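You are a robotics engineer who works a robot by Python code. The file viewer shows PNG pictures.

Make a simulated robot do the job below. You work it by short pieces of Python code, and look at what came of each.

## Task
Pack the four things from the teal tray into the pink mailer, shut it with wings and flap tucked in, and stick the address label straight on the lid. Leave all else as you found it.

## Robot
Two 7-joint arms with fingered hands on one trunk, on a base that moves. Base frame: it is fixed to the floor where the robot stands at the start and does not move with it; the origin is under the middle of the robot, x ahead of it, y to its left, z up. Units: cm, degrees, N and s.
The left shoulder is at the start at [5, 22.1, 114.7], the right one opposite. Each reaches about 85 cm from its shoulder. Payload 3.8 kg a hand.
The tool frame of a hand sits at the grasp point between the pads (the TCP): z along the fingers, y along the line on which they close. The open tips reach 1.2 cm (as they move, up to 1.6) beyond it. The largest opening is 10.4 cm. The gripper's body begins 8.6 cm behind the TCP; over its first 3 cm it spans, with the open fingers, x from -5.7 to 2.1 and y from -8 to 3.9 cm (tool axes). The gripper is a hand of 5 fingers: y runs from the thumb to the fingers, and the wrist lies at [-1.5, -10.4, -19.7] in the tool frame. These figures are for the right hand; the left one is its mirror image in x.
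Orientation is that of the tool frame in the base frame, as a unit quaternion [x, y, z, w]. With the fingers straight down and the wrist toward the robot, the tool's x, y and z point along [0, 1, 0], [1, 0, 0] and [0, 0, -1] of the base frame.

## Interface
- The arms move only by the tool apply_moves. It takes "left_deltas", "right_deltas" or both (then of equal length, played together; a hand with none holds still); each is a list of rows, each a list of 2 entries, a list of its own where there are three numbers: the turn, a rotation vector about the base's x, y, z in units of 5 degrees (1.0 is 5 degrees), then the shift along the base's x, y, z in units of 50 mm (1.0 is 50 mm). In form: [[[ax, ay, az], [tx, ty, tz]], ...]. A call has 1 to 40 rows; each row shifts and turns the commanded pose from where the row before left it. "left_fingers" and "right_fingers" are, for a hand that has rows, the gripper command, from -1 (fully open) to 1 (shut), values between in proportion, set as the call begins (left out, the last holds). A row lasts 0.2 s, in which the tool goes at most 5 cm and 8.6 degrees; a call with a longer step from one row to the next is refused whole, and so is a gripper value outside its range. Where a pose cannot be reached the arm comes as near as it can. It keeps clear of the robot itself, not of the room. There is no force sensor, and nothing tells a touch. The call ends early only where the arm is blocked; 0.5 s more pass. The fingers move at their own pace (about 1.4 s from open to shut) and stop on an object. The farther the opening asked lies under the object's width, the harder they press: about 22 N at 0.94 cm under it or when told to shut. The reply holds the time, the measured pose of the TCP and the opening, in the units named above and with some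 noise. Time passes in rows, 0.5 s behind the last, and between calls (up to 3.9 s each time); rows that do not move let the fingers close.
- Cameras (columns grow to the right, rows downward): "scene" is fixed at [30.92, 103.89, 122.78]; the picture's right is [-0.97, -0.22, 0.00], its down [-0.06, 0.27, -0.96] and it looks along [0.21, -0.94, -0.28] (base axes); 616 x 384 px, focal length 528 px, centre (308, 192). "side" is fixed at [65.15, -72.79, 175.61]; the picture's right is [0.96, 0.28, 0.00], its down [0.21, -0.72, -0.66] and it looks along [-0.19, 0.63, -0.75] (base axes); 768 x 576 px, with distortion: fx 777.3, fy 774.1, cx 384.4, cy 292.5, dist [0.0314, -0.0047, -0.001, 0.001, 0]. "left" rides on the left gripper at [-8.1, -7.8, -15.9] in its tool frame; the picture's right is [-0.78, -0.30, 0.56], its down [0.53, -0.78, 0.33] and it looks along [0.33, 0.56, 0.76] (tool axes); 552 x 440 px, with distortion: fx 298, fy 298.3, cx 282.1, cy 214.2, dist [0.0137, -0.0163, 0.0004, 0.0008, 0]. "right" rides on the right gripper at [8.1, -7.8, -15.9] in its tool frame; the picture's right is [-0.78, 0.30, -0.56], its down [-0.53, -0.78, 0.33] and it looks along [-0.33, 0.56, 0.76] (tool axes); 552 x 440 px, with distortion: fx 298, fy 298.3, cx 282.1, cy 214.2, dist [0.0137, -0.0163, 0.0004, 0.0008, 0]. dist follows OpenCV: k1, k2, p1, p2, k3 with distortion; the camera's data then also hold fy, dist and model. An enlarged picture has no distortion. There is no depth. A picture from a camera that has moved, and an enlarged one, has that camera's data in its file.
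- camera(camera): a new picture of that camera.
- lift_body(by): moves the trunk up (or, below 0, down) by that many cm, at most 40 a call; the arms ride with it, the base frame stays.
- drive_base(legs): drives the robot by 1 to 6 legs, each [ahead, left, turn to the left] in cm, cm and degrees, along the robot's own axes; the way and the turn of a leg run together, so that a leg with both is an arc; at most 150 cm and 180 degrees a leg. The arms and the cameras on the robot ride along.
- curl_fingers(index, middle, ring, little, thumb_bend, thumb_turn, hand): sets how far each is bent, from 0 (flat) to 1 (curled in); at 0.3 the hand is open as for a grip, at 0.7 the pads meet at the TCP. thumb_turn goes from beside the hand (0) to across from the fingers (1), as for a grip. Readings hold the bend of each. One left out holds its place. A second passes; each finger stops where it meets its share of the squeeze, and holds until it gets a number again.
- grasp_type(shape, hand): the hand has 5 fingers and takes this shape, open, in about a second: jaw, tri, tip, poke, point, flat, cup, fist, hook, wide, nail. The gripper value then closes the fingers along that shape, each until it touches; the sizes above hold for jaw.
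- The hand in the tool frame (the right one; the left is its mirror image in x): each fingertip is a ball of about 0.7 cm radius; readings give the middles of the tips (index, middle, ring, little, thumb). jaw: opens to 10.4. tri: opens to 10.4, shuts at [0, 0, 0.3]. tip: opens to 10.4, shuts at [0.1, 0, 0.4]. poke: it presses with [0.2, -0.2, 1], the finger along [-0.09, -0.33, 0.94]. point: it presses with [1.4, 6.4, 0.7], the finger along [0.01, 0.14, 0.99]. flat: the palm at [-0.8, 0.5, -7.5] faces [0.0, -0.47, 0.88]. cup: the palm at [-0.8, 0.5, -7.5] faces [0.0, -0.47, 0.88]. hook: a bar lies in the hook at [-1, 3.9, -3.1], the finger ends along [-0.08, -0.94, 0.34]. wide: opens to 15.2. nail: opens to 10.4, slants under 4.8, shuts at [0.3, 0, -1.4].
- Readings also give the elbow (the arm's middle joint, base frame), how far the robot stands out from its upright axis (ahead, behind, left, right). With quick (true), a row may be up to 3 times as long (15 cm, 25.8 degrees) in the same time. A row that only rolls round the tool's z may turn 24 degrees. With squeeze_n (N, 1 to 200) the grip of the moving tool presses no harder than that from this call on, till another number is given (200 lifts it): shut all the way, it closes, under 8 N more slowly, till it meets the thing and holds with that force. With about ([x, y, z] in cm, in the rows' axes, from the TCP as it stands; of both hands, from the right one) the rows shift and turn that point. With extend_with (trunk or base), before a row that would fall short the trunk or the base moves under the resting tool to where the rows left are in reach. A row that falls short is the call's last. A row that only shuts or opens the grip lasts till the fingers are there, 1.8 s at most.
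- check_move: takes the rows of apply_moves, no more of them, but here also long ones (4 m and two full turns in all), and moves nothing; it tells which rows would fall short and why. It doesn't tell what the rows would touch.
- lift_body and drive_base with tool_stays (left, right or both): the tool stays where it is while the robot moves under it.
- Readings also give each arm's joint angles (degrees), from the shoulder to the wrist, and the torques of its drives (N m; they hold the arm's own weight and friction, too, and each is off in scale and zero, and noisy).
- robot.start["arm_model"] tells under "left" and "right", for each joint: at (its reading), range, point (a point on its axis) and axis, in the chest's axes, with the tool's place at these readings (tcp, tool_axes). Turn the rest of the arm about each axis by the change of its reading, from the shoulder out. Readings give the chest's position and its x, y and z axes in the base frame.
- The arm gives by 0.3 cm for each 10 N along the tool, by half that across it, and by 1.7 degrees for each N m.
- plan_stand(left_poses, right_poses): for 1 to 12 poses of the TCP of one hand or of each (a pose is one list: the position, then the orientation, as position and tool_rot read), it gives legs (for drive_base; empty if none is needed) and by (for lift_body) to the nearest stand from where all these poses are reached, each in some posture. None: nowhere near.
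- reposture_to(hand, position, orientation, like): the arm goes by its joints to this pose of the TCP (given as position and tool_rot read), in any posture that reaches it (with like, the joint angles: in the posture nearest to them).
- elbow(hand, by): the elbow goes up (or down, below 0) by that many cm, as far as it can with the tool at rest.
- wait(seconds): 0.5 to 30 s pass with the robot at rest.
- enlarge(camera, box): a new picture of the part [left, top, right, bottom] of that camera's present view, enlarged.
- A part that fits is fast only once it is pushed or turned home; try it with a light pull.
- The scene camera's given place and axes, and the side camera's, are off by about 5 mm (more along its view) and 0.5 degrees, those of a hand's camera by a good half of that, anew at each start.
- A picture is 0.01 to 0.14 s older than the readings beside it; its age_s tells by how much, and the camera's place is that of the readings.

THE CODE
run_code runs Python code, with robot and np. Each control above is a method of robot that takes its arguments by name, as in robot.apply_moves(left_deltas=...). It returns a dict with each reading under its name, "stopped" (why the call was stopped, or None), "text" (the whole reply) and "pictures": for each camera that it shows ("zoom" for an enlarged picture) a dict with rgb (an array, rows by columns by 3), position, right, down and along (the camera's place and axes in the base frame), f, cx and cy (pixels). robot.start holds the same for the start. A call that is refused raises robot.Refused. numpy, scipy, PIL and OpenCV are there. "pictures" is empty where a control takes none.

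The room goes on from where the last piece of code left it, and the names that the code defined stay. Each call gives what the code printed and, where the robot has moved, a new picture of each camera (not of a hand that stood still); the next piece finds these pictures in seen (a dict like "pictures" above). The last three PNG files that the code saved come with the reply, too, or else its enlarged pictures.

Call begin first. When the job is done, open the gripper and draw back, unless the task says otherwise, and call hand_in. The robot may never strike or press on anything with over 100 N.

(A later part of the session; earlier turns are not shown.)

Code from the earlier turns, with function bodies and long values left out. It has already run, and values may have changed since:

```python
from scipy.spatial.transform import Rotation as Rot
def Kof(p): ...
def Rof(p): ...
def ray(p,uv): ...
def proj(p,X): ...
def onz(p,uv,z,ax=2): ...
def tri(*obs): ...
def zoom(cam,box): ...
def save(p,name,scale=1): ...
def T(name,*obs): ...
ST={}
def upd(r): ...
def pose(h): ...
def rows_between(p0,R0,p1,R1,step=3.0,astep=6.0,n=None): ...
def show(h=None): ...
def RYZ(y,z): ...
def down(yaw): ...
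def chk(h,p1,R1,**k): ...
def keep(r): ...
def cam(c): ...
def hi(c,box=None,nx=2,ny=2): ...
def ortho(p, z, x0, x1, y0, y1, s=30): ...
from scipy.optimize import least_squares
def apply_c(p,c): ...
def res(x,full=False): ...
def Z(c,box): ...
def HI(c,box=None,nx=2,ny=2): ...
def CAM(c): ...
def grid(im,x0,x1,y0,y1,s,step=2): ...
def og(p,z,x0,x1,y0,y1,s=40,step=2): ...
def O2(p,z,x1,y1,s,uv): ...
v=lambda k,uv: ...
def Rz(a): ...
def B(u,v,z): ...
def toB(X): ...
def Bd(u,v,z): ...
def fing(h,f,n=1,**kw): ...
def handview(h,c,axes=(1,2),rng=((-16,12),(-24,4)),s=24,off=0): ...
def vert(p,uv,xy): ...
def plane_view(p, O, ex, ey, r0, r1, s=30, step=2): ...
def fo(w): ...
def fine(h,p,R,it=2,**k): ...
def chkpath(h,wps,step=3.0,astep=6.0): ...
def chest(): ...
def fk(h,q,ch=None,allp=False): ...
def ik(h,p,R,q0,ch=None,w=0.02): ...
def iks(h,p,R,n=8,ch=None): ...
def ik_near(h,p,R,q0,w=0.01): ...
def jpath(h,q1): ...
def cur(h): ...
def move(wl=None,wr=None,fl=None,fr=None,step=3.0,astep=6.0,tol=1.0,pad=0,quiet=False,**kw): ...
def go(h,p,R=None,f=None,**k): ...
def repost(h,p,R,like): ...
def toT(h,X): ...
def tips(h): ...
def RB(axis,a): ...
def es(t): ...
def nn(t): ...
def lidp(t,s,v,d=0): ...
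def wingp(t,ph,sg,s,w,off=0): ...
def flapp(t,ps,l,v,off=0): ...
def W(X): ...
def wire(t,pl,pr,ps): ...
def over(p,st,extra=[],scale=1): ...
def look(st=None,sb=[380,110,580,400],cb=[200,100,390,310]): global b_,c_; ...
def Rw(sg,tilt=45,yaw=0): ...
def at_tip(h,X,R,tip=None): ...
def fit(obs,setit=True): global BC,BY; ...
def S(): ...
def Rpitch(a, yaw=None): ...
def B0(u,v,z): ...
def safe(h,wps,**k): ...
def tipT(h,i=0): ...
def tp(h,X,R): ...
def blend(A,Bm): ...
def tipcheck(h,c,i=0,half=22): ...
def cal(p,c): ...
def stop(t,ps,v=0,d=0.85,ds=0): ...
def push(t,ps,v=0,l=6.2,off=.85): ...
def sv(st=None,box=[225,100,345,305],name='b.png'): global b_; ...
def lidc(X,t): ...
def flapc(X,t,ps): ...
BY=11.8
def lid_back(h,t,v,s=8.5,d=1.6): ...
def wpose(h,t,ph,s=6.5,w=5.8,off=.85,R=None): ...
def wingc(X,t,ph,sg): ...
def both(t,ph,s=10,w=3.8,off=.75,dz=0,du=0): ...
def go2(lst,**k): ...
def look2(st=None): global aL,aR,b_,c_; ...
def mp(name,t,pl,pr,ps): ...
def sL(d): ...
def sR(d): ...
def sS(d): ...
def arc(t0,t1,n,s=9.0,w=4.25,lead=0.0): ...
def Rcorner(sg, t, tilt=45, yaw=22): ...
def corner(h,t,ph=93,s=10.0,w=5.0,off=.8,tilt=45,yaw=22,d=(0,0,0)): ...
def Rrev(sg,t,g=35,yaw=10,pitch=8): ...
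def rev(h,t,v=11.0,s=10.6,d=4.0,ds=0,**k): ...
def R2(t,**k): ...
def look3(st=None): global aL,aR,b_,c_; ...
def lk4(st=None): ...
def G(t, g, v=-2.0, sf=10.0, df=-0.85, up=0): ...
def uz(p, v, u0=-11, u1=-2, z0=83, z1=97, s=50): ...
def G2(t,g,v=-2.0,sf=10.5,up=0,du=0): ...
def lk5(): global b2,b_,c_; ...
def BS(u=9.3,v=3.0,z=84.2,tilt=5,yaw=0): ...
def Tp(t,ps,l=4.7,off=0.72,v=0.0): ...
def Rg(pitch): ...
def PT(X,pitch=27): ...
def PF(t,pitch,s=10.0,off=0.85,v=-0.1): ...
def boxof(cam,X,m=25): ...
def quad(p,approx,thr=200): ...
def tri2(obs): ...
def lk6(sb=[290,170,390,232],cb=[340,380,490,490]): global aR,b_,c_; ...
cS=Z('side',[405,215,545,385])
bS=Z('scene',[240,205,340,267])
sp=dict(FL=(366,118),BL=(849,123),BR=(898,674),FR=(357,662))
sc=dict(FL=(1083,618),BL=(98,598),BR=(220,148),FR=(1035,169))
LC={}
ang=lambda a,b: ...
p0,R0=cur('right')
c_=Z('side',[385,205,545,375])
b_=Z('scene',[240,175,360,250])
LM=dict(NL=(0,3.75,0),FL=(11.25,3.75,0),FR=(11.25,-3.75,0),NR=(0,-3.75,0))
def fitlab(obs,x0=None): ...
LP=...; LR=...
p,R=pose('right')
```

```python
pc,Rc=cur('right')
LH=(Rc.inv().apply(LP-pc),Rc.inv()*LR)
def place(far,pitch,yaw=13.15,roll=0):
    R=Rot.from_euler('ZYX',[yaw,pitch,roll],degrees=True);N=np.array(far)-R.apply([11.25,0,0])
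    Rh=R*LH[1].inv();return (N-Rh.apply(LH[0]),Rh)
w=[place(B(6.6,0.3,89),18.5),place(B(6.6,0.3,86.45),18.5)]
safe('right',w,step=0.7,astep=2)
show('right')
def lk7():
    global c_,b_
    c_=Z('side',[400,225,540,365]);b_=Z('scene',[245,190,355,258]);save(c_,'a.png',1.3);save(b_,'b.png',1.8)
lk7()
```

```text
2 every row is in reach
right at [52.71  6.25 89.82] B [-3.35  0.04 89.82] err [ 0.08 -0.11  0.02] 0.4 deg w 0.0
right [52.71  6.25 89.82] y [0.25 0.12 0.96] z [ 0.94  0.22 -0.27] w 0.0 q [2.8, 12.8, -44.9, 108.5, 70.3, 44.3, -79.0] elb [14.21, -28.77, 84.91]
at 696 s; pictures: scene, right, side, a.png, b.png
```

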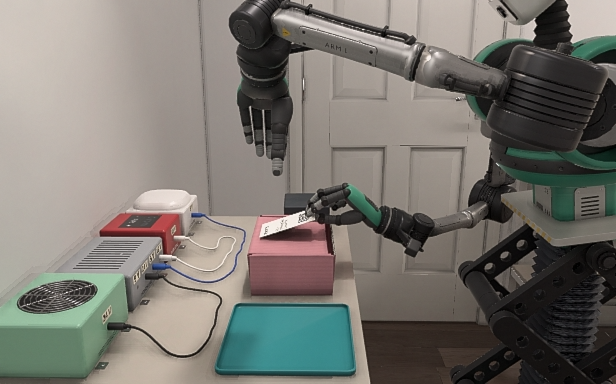

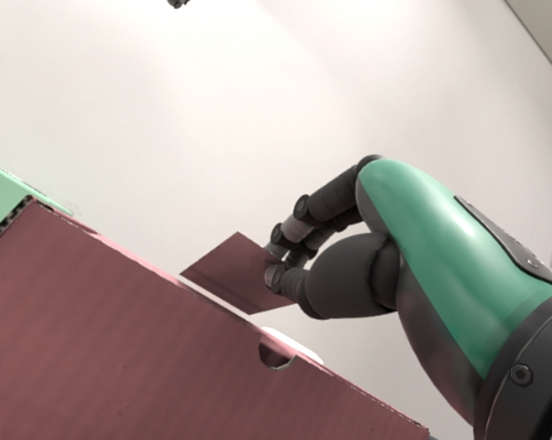

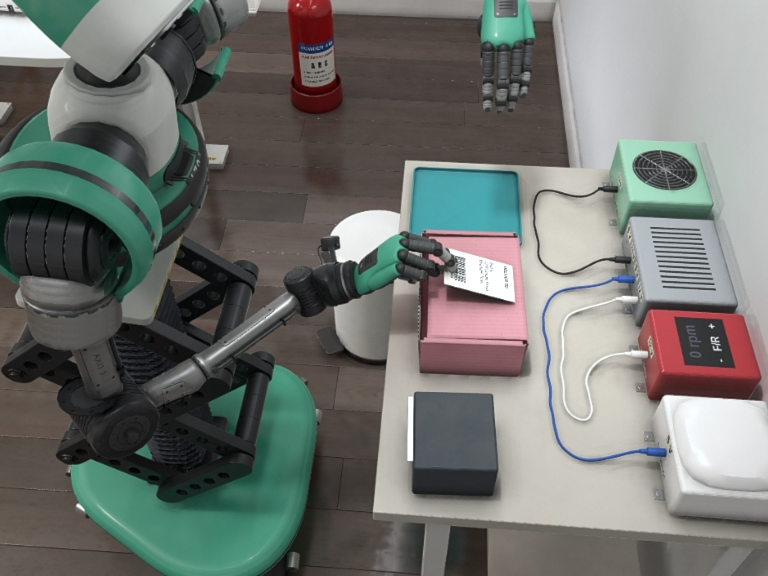

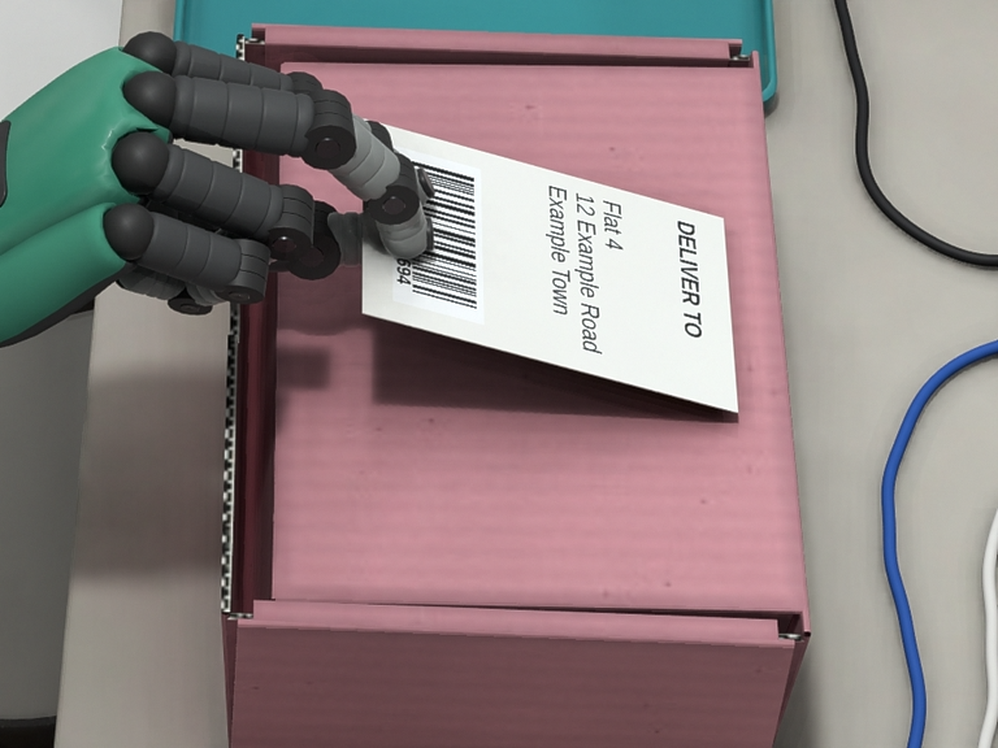

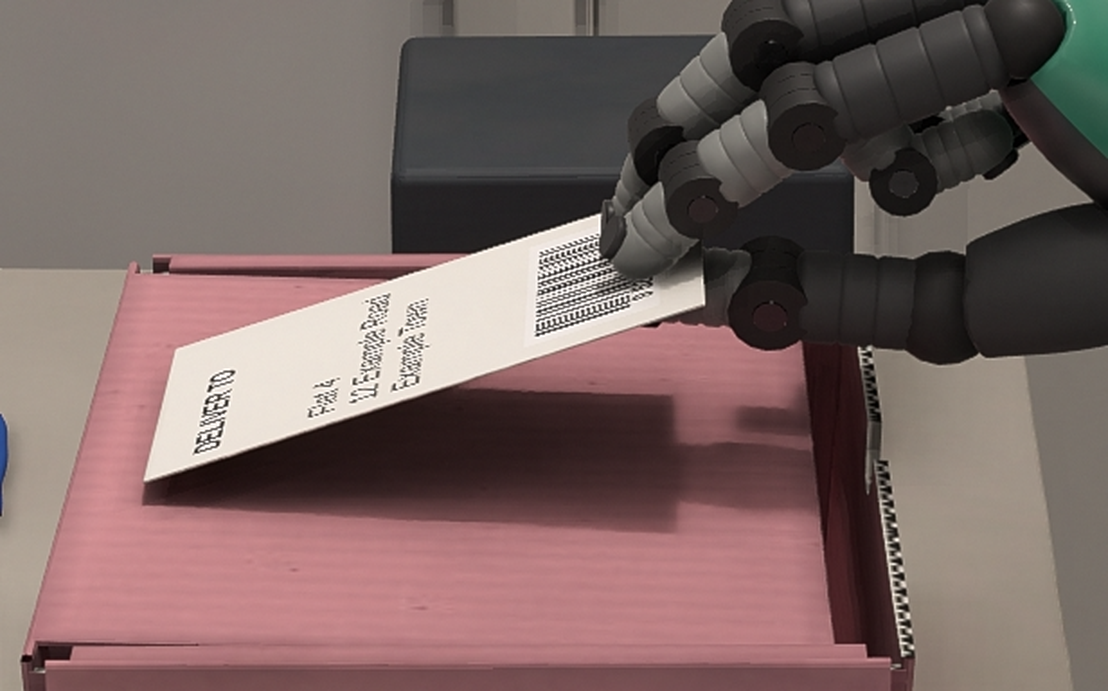

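```python
LP,LR=fitlab([(c_,dict(NL=(366,120),FL=(723,218),FR=(738,412.5),NR=(362,313)),1.3),(b_,dict(FL=(144.5,481),FR=(175,349),NL=(705,305)),1.8)])
print(toB(tri((c_,np.array([310,250])/1.3),(b_,np.array([768,314])/1.8))[0]))
print([toB(x) for x in tips('right')])
```

```text
near mid [-4.07  0.24 90.02] yaw,pitch,roll [12.84 18.3  -0.18] res [0.04 0.04 0.06 0.05 0.02 0.02 0.09]
NL [-4.07  3.99 90.01] FL [ 6.61  3.99 86.48] FR [ 6.62 -3.51 86.5 ] NR [-4.06 -3.51 90.03] 
[-5.49  0.18 88.53]
[array([-2.84,  0.91, 90.27]), array([-2.81, -0.75, 90.18]), array([-9.65, -2.51, 91.34]), array([-10.24,  -3.71,  91.41]), array([-3.23,  0.01, 89.16])]
at 696 s; pictures: none, as the robot has not moved
```

```python
pc,Rc=cur('right')
LH=(Rc.inv().apply(LP-pc),Rc.inv()*LR)
move(wr=[place(B(6.62,0.3,85.92),18.3)],step=0.2,astep=1)
lk7();save(c_,'c.png')
fing('right',fo(0.9),n=4)
print(ST['right_fingertips'],ST['right_grip_width'])
lk7()
```

```text
right at [52.6   6.34 89.25] B [-3.43  0.15 89.25] err [-0.03 -0.03  0.01] 0.3 deg w 0.0
[[0.91, 1.13, 0.42], [-0.82, 1.11, 0.39], [-2.46, -0.69, -5.6], [-3.62, -0.74, -6.18], [-0.01, -1.21, 0.24]] 0.66
at 705 s; pictures: scene, right, side, c.png, a.png, b.png
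```

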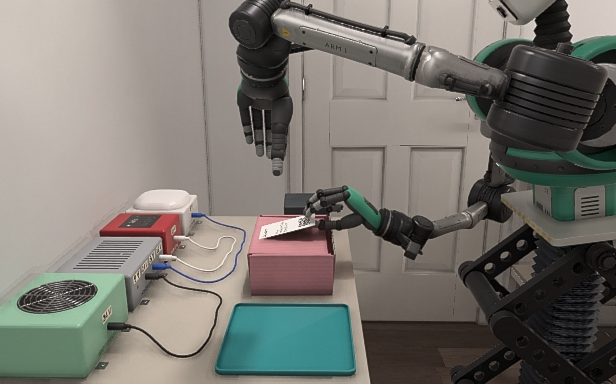

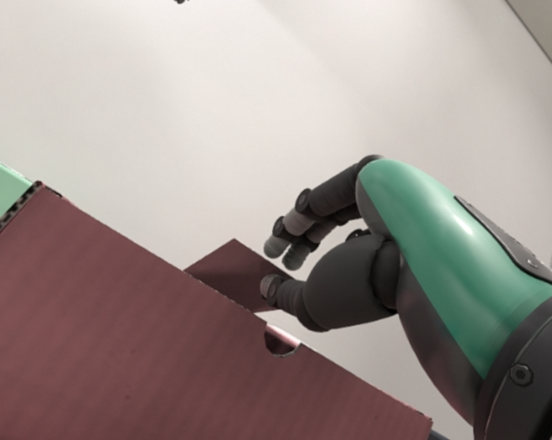

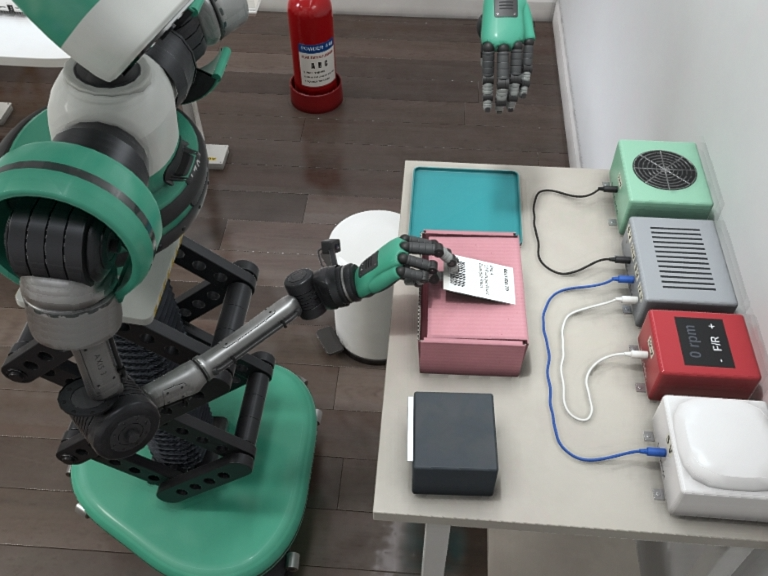

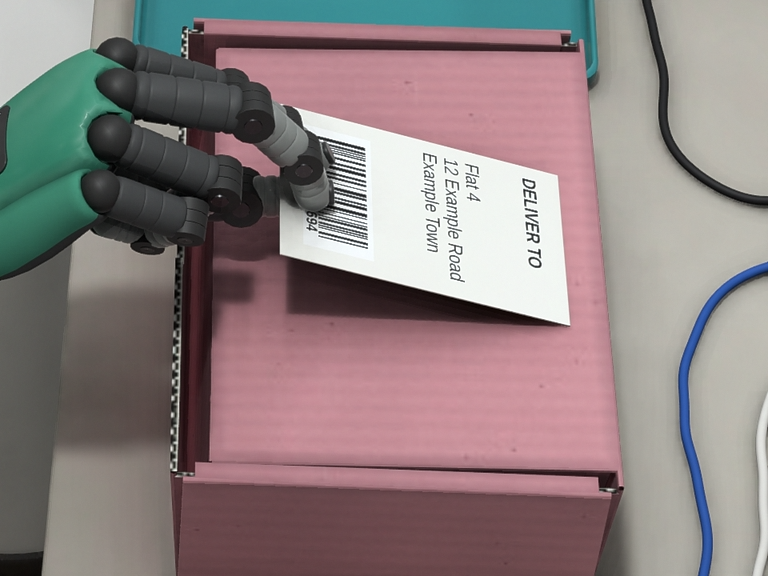

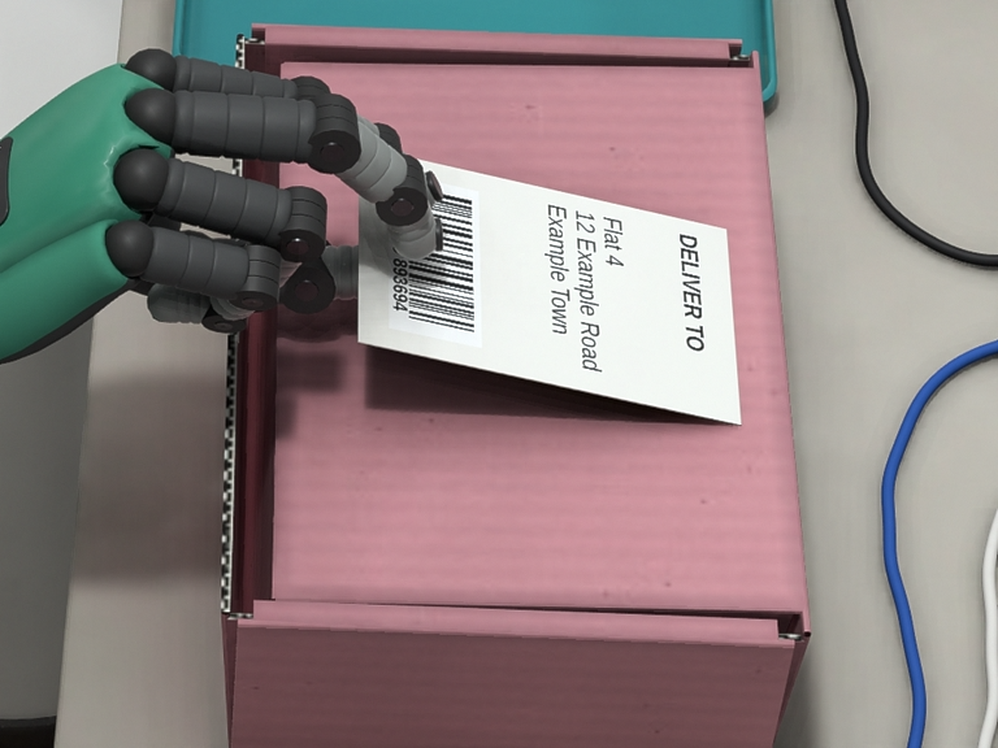

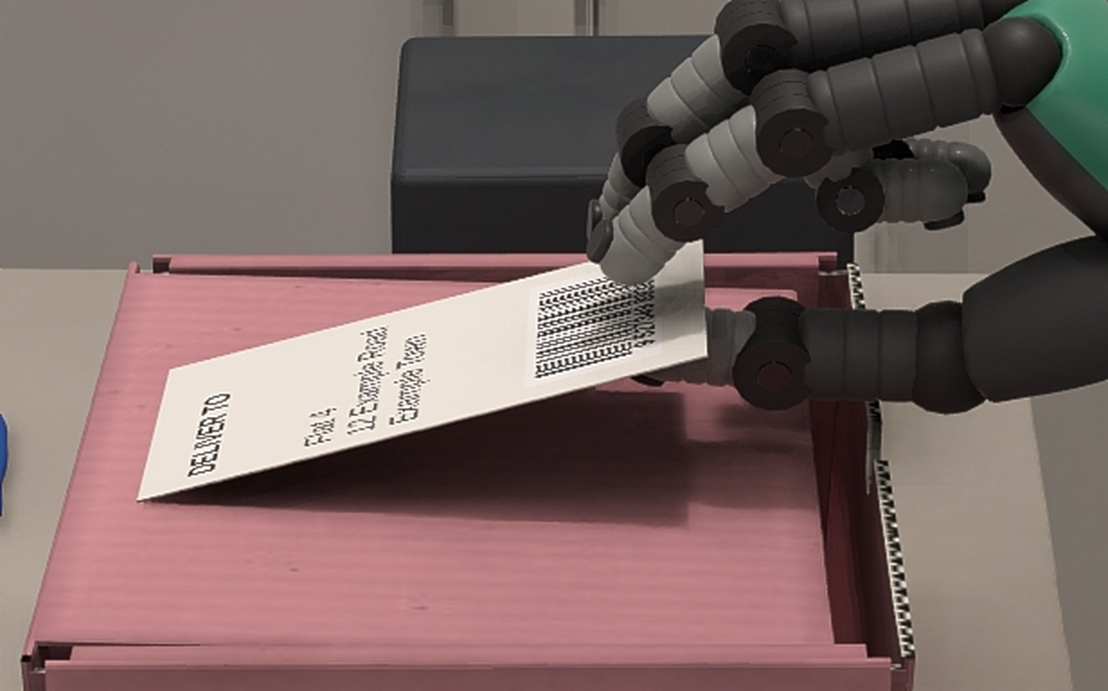

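```python
pc,Rc=cur('right')
move(wr=[(pc+Bd(-0.5,0,0.0),Rc)],step=0.5)
lk7()
```

```text
right at [52.16  6.19 89.3 ] B [-3.9  0.1 89.3] err [ 0.02 -0.07  0.06] 0.3 deg w 0.66
at 709 s; pictures: scene, right, side, a.png, b.png
```

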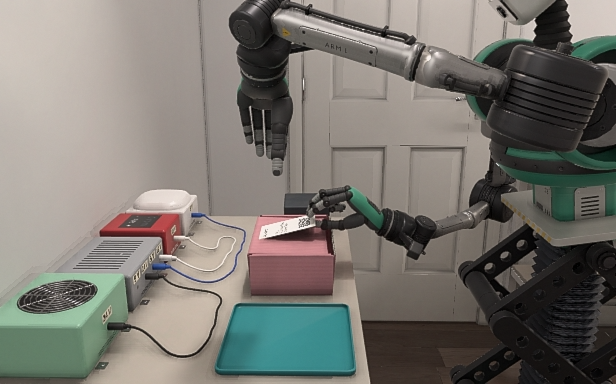

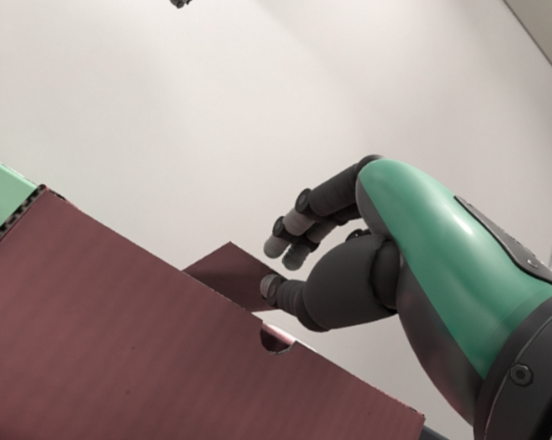

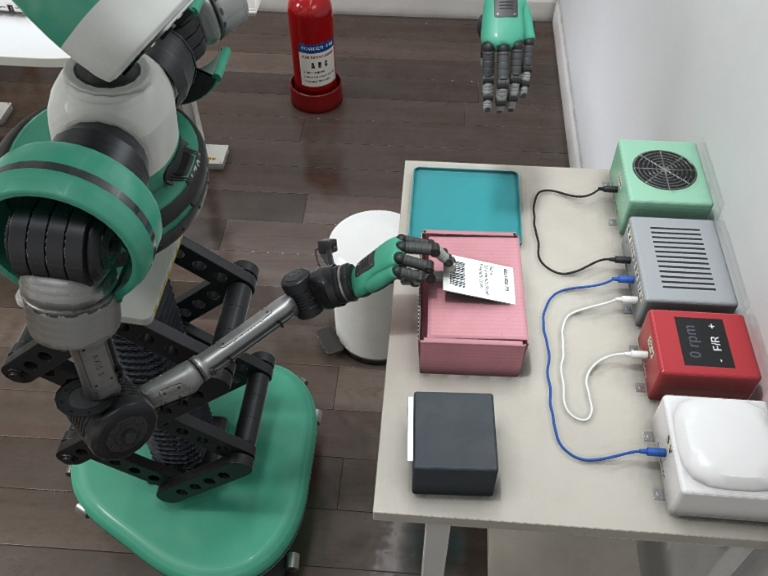

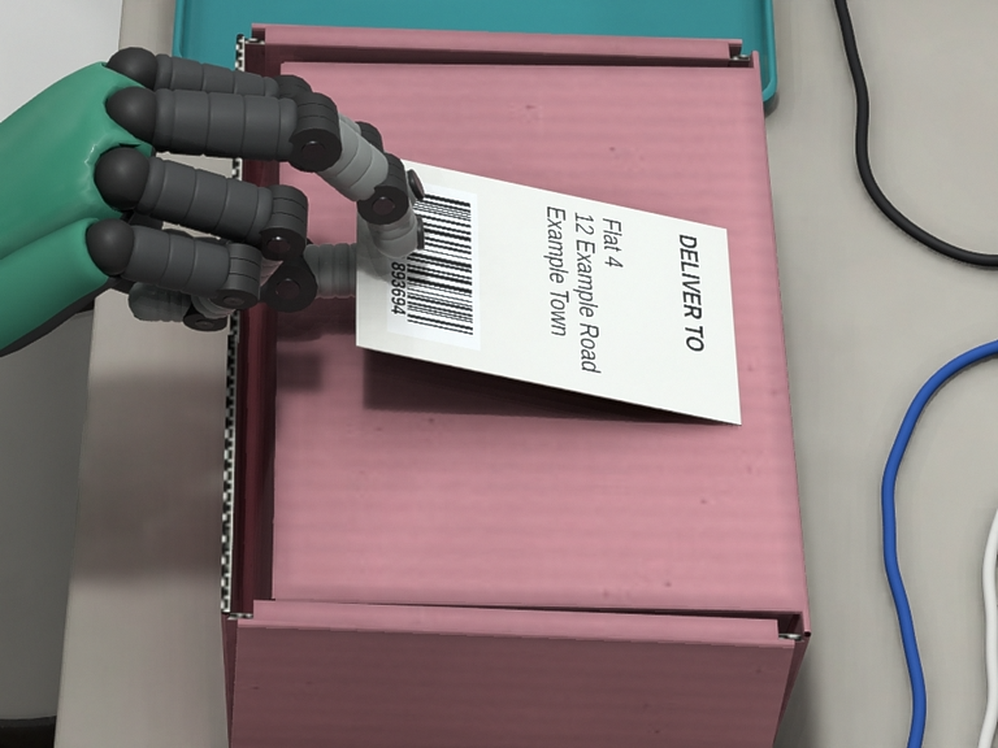

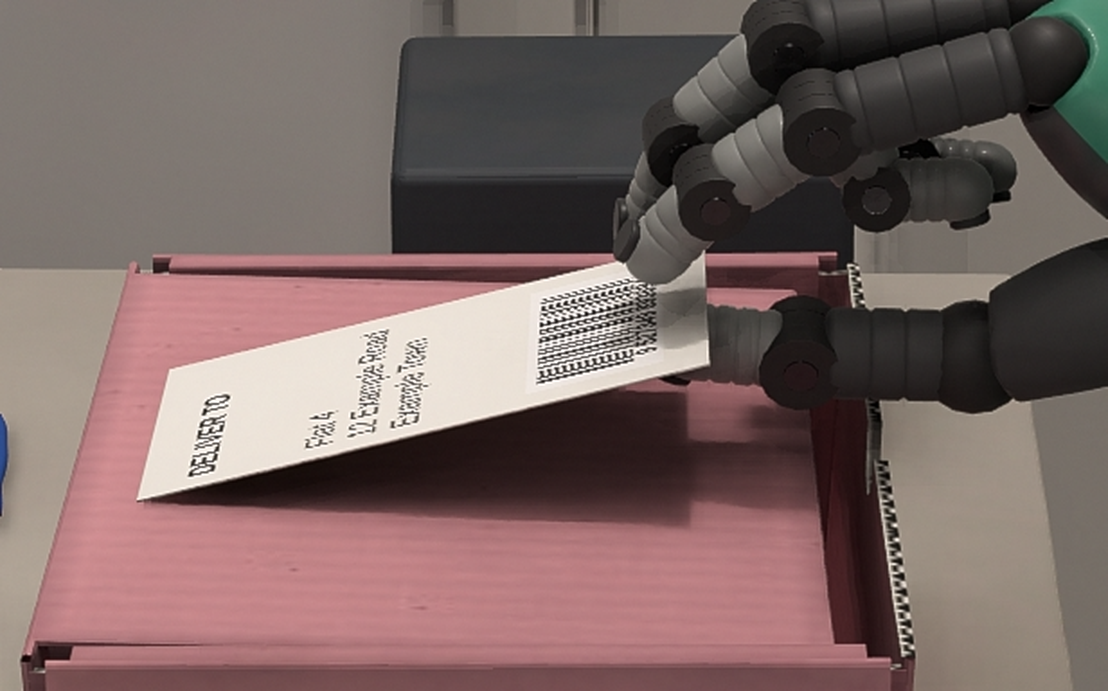

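```python
pc,Rc=cur('right')
move(wr=[(pc+Bd(-1.0,0,0.0),Rc),(pc+Bd(-2.6,0,0.15),Rc)],step=0.2)
lk7()
```

```text
right at [49.61  5.58 89.33] B [-6.52  0.08 89.33] err [ 0.   -0.1  -0.06] 0.3 deg w 0.66
at 715 s; pictures: scene, right, side, a.png, b.png
```

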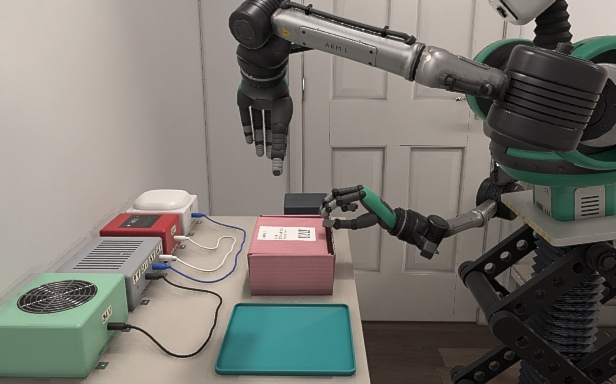

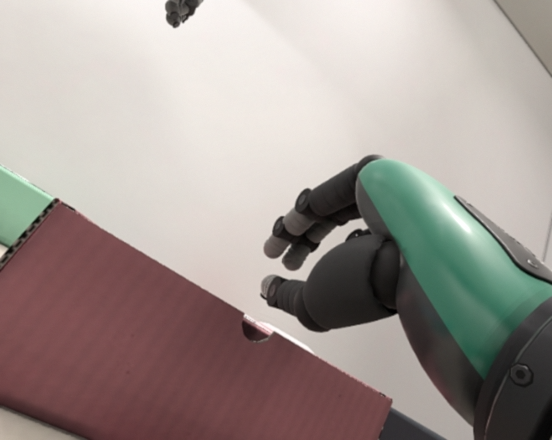

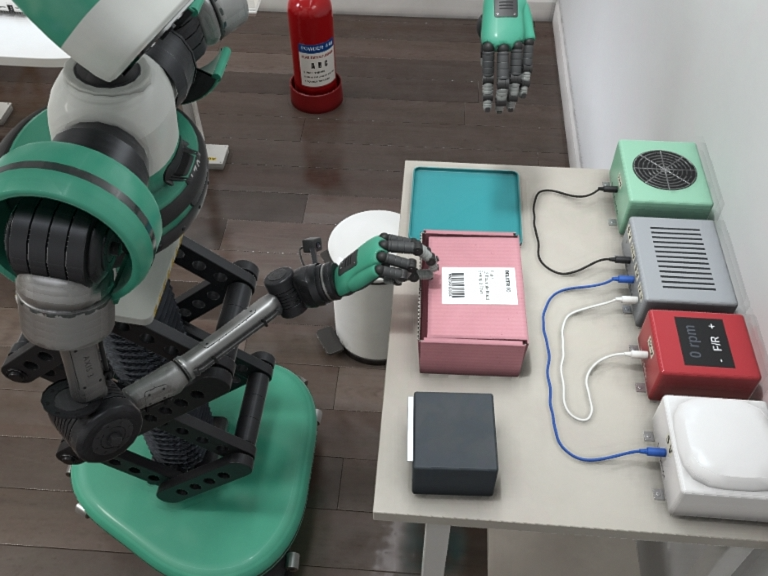

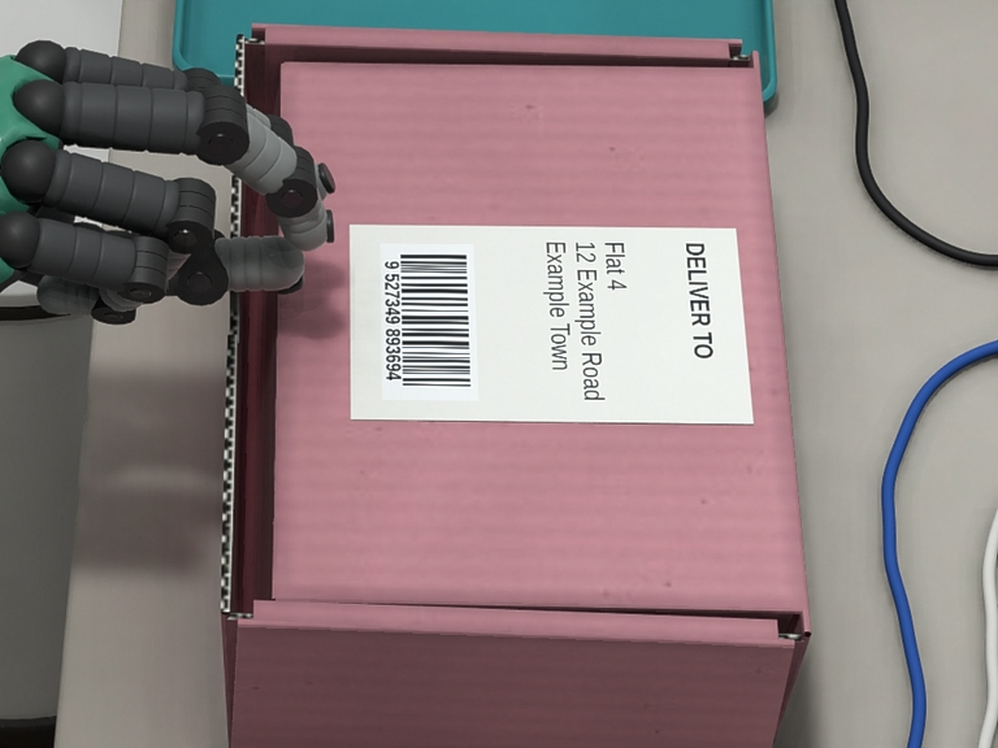

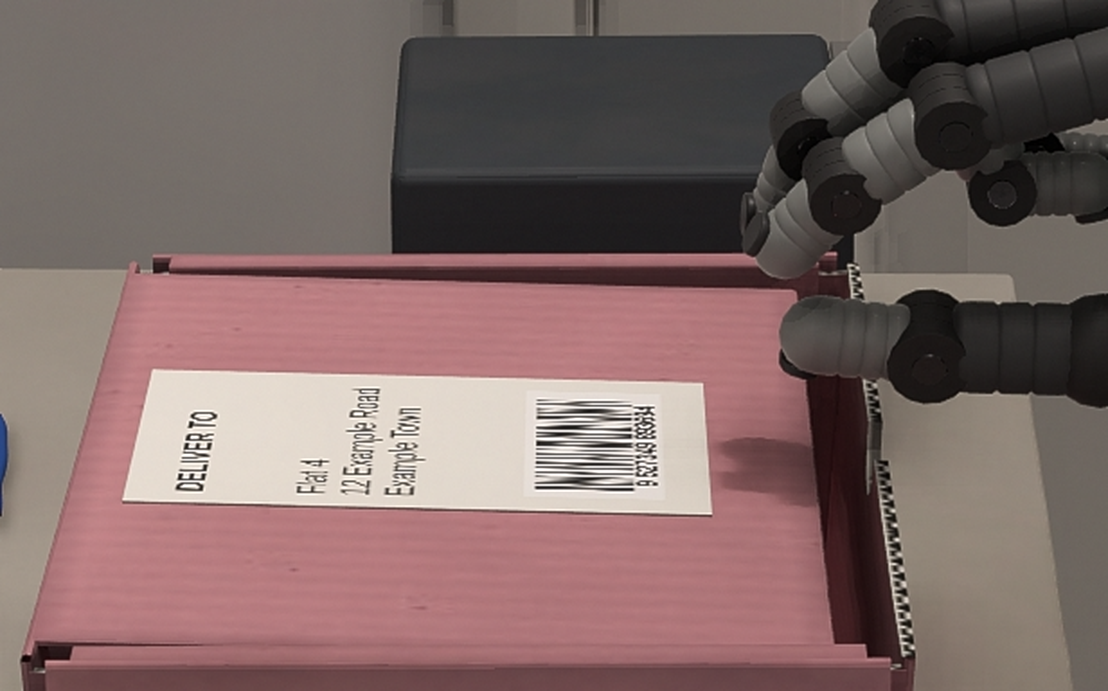

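```python
LP,LR=fitlab([(c_,dict(NL=(350,225),FL=(736,228.5),FR=(753,423.5),NR=(351,419)),1.3),(b_,dict(FL=(122,501),FR=(153,370),NL=(712,514),NR=(703,382)),1.8)])
pc,Rc=cur('right')
safe('right',[(pc+Bd(-3,0,2),Rc),(B(-15,-22,94),Rpitch(75))],fr=fo(4))
upd(robot.grasp_type(shape='poke',hand='left'))
print(ST['left_fingertips'])
Rl=Rz(BY)*RYZ([0,-1,0],[0,0,-1])
Rl=Rz(25)*Rl
safe('left',[(B(1.2,10,102),Rl),(B(1.2,0.3,92),Rl)])
show();print(ST['left_fingertips'],[toB(x) for x in tips('left')])
lk7()
```

```text
near mid [-4.2   0.09 85.71] yaw,pitch,roll [13.46 -1.69  0.12] res [0.02 0.08 0.07 0.03 0.04 0.02 0.07 0.08]
NL [-4.24  3.84 85.72] FL [ 7.    3.96 86.05] FR [ 7.09 -3.54 86.04] NR [-4.16 -3.66 85.7 ] 
10 every row is in reach
right at [ 46.35 -17.9   94.12] B [-14.92 -22.09  94.12] err [ 0.1  -0.07  0.12] 0.5 deg w 3.56
[[-0.12, 0.72, 0.54], [0.99, -0.21, -4.2], [2.47, -0.68, -5.06], [3.82, -0.77, -5.64], [-1.07, 0.08, -3.77]]
10 every row is in reach
left at [57.15  7.33 91.99] B [ 1.22  0.11 91.99] err [ 0.06 -0.18 -0.01] 0.3 deg w 0.01
left [57.15  7.33 91.99] y [ 0.61 -0.79 -0.  ] z [-0.  0. -1.] w 0.01 q [100.6, 34.6, -96.5, 93.4, 95.9, -48.0, -7.2] elb [27.39, 38.14, 115.11]
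right [ 46.32 -17.85  94.1 ] y [0.25 0.05 0.97] z [ 0.94  0.22 -0.26] w 3.56 q [-38.8, 61.9, -14.4, 139.1, 77.5, 64.0, -54.1] elb [11.0, -50.73, 102.09]
[[-0.25, 0.03, 0.25], [0.93, -0.36, -4.61], [2.48, -0.69, -5.49], [3.67, -0.89, -6.06], [-0.6, -0.34, -4.08]] [array([ 1.01, -0.03, 91.74]), array([ 1.92,  0.81, 96.6 ]), array([ 3.19,  1.76, 97.48]), array([ 4.18,  2.44, 98.05]), array([ 0.54,  0.14, 96.07])]
at 724 s; pictures: scene, right, left, side, a.png, b.png
```

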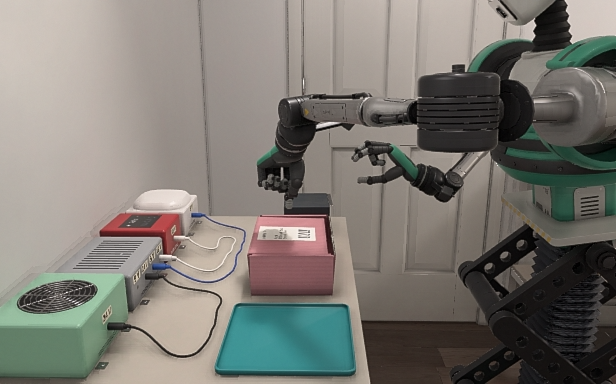

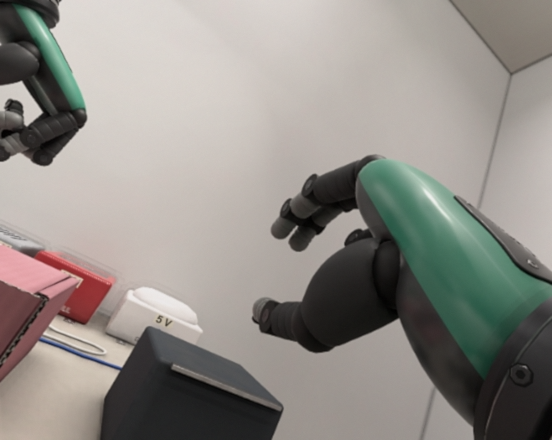

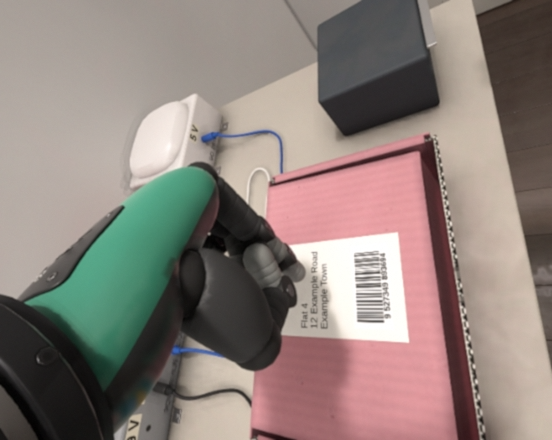

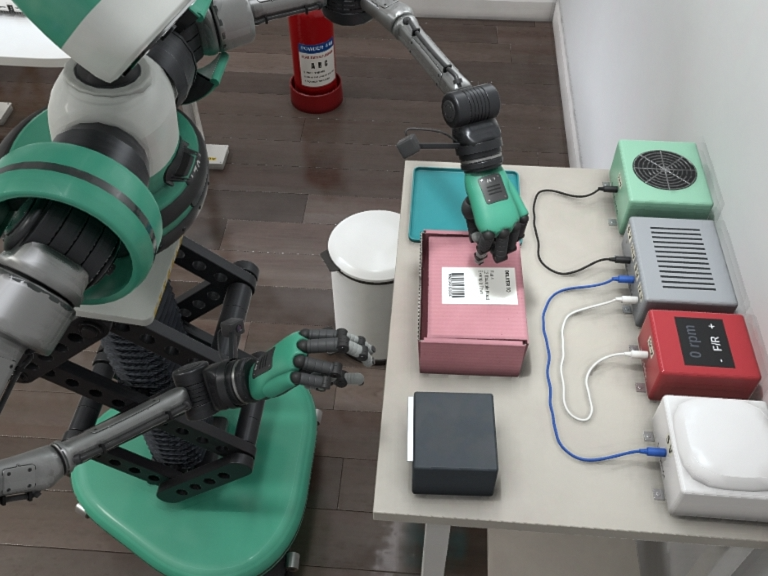

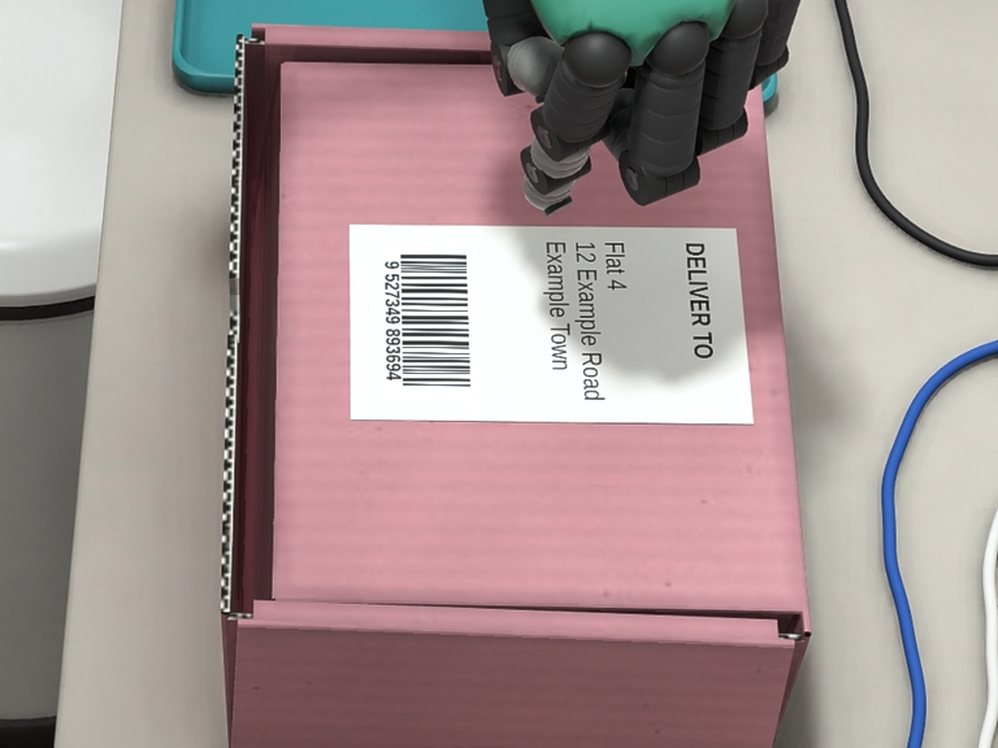

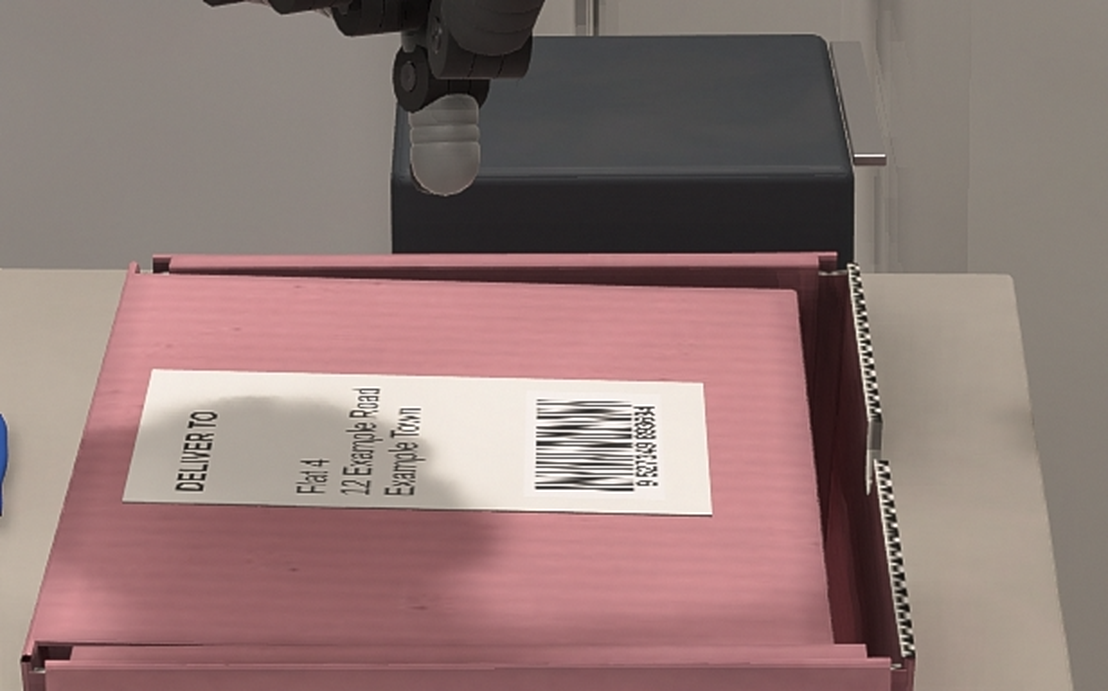

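```python
X,e=tri((c_,np.array([549,187])/1.3),(b_,np.array([445,161])/1.8));print(toB(X),e,toB(tips('left')[0]))
zl=lambda u:85.71+(u+4.2)*0.0295
def PK(u,v,h): return (B(u,v,zl(u)+0.7+h)-Rl.apply([-0.25,0.03,0.25]),Rl)
for h in[1.0,0.3,0.0,-0.25,-0.5]:
    move(wl=[PK(1.4,0.2,h)],step=1.5 if h>0.5 else 0.25,quiet=True)
    print(h,'TCP err',np.round(pose('left')[0]-cur('left')[0],2),'tip',np.round(toB(tips('left')[0]),2),ST['left_fingertips'][0],ST['left_joint torques'])
lk7()
```

```text
[ 0.95  0.03 91.66] [0.04 0.04] [ 1.01 -0.03 91.74]
1.0 TCP err [ 0.08 -0.08 -0.05] tip [ 1.46  0.11 87.53] [-0.25, 0.03, 0.25] [16.95, 0.14, 7.63, 0.18, -0.05, 0.79, 0.07]
0.3 TCP err [-0.07 -0.08  0.06] tip [ 1.31  0.14 86.94] [-0.25, 0.03, 0.25] [16.74, -0.07, 7.64, -0.15, 0.0, 0.78, -0.06]
0.0 TCP err [ 0.08 -0.3   0.13] tip [ 1.44  0.04 86.71] [-0.16, -0.09, 0.25] [15.14, -0.07, 6.74, -0.25, -0.12, 0.47, -0.13]
-0.25 TCP err [ 0.09 -0.32  0.38] tip [ 1.45  0.02 86.71] [-0.16, -0.09, 0.25] [13.87, 0.74, 4.8, 0.22, -0.2, 0.03, -0.05]
-0.5 TCP err [ 0.26 -0.15  0.57] tip [ 1.61  0.15 86.71] [-0.2, -0.11, 0.19] [11.48, 0.76, 3.55, 0.62, -0.16, -0.32, -0.09]
at 728 s; pictures: scene, left, side, a.png, b.png
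```

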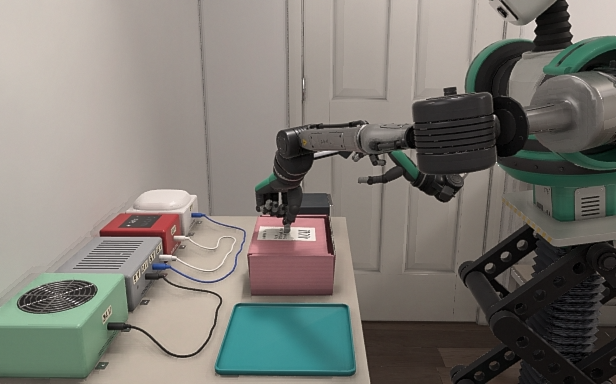

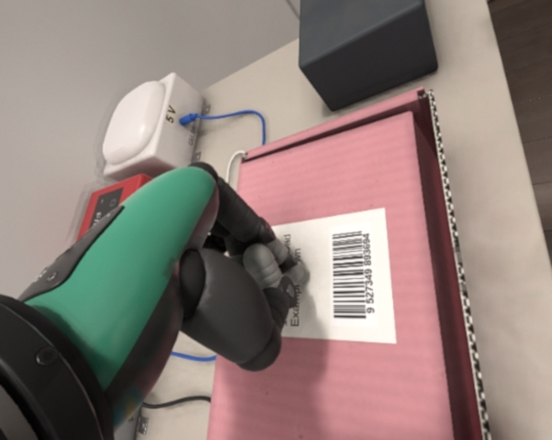

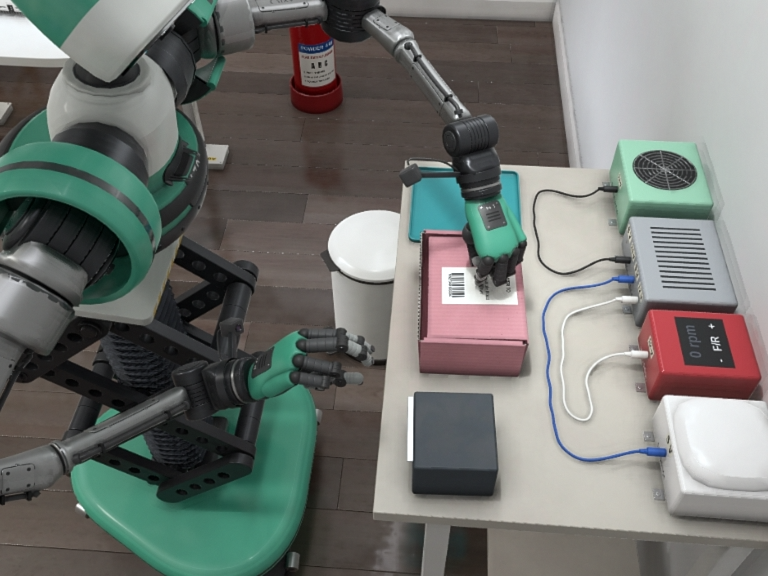

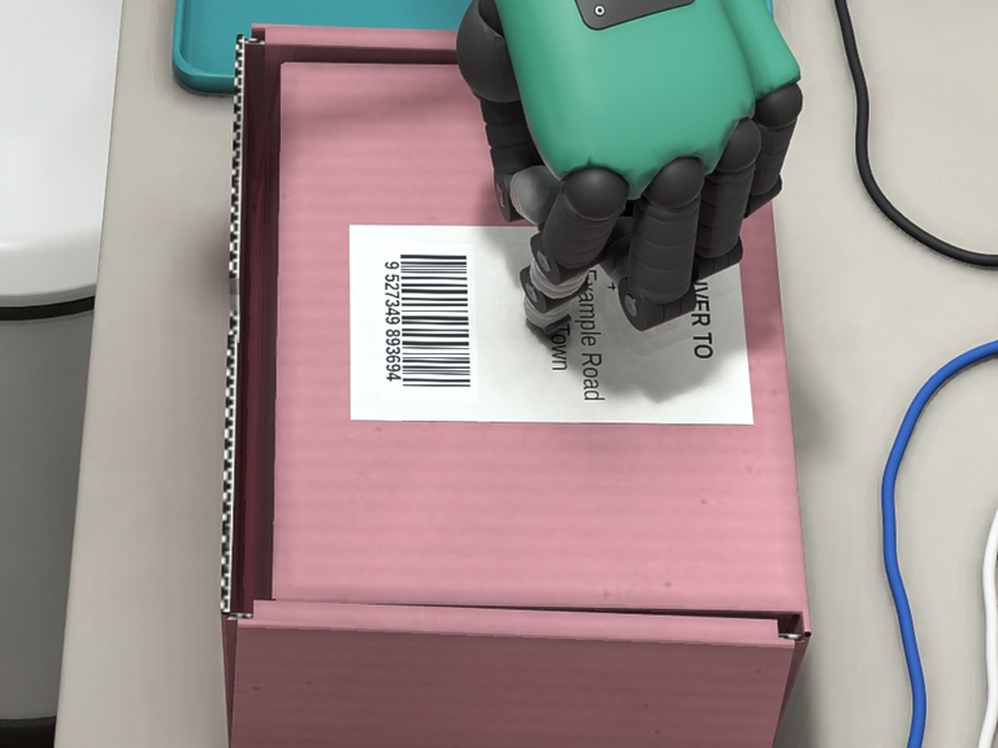

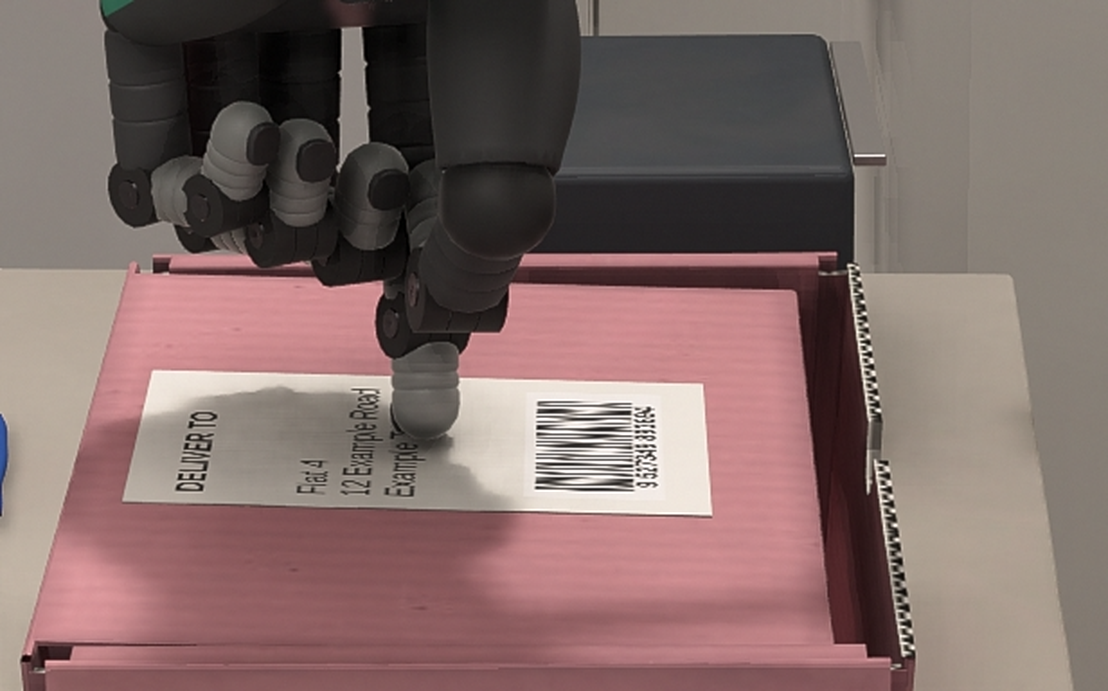

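```python
pts=[(2.9,0.15),(5.95,0.2),(5.95,2.9),(2.9,2.9),(-0.1,2.85),(-3.1,2.8),(-3.1,0.1),(-0.6,0.1),(-3.1,-2.55),(-0.1,-2.5),(2.9,-2.5),(5.95,-2.45)]
prev=(1.4,0.2)
for u,v in pts:
    move(wl=[PK(*prev,1.3),PK(u,v,1.3),PK(u,v,0.5)],step=1.2,quiet=True)
    t0=ST['left_joint torques'][0]
    move(wl=[PK(u,v,-0.5)],step=0.34,pad=4,quiet=True)
    print((u,v),'tip',np.round(toB(tips('left')[0]),2),'give %.2f'%(pose('left')[0]-cur('left')[0])[2],'dtau %.1f'%(t0-ST['left_joint torques'][0]))
    prev=(u,v)
move(wl=[PK(*prev,1.5),PK(3,6,12)],step=1.5)
lk7()
```

```text
(2.9, 0.15) tip [ 2.81  0.1  86.74] give 0.66 dtau 5.1
(5.95, 0.2) tip [ 6.08  0.13 86.72] give 0.58 dtau 4.9
(5.95, 2.9) tip [ 5.96  2.8  86.68] give 0.59 dtau 5.0
(2.9, 2.9) tip [ 3.11  2.72 86.84] give 0.61 dtau 4.6
(-0.1, 2.85) tip [-0.2   2.75 86.79] give 0.72 dtau 4.1
(-3.1, 2.8) tip [-2.95  2.67 86.39] give 0.50 dtau 4.2
(-3.1, 0.1) tip [-3.1  -0.15 86.57] give 0.64 dtau 3.8
(-0.6, 0.1) tip [-0.53  0.02 86.56] give 0.60 dtau 4.2
(-3.1, -2.55) tip [-2.96 -2.64 86.64] give 0.75 dtau 4.4
(-0.1, -2.5) tip [ 0.12 -2.75 86.84] give 0.74 dtau 4.2
(2.9, -2.5) tip [ 2.84 -2.54 86.67] give 0.56 dtau 4.4
(5.95, -2.45) tip [ 6.   -2.63 86.8 ] give 0.66 dtau 4.1
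left at [57.81 13.6  99.02] B [ 3.26  6.07 99.02] err [ 0.06 -0.05  0.15] 0.0 deg w 0.01
at 771 s; pictures: scene, left, side, a.png, b.png
```

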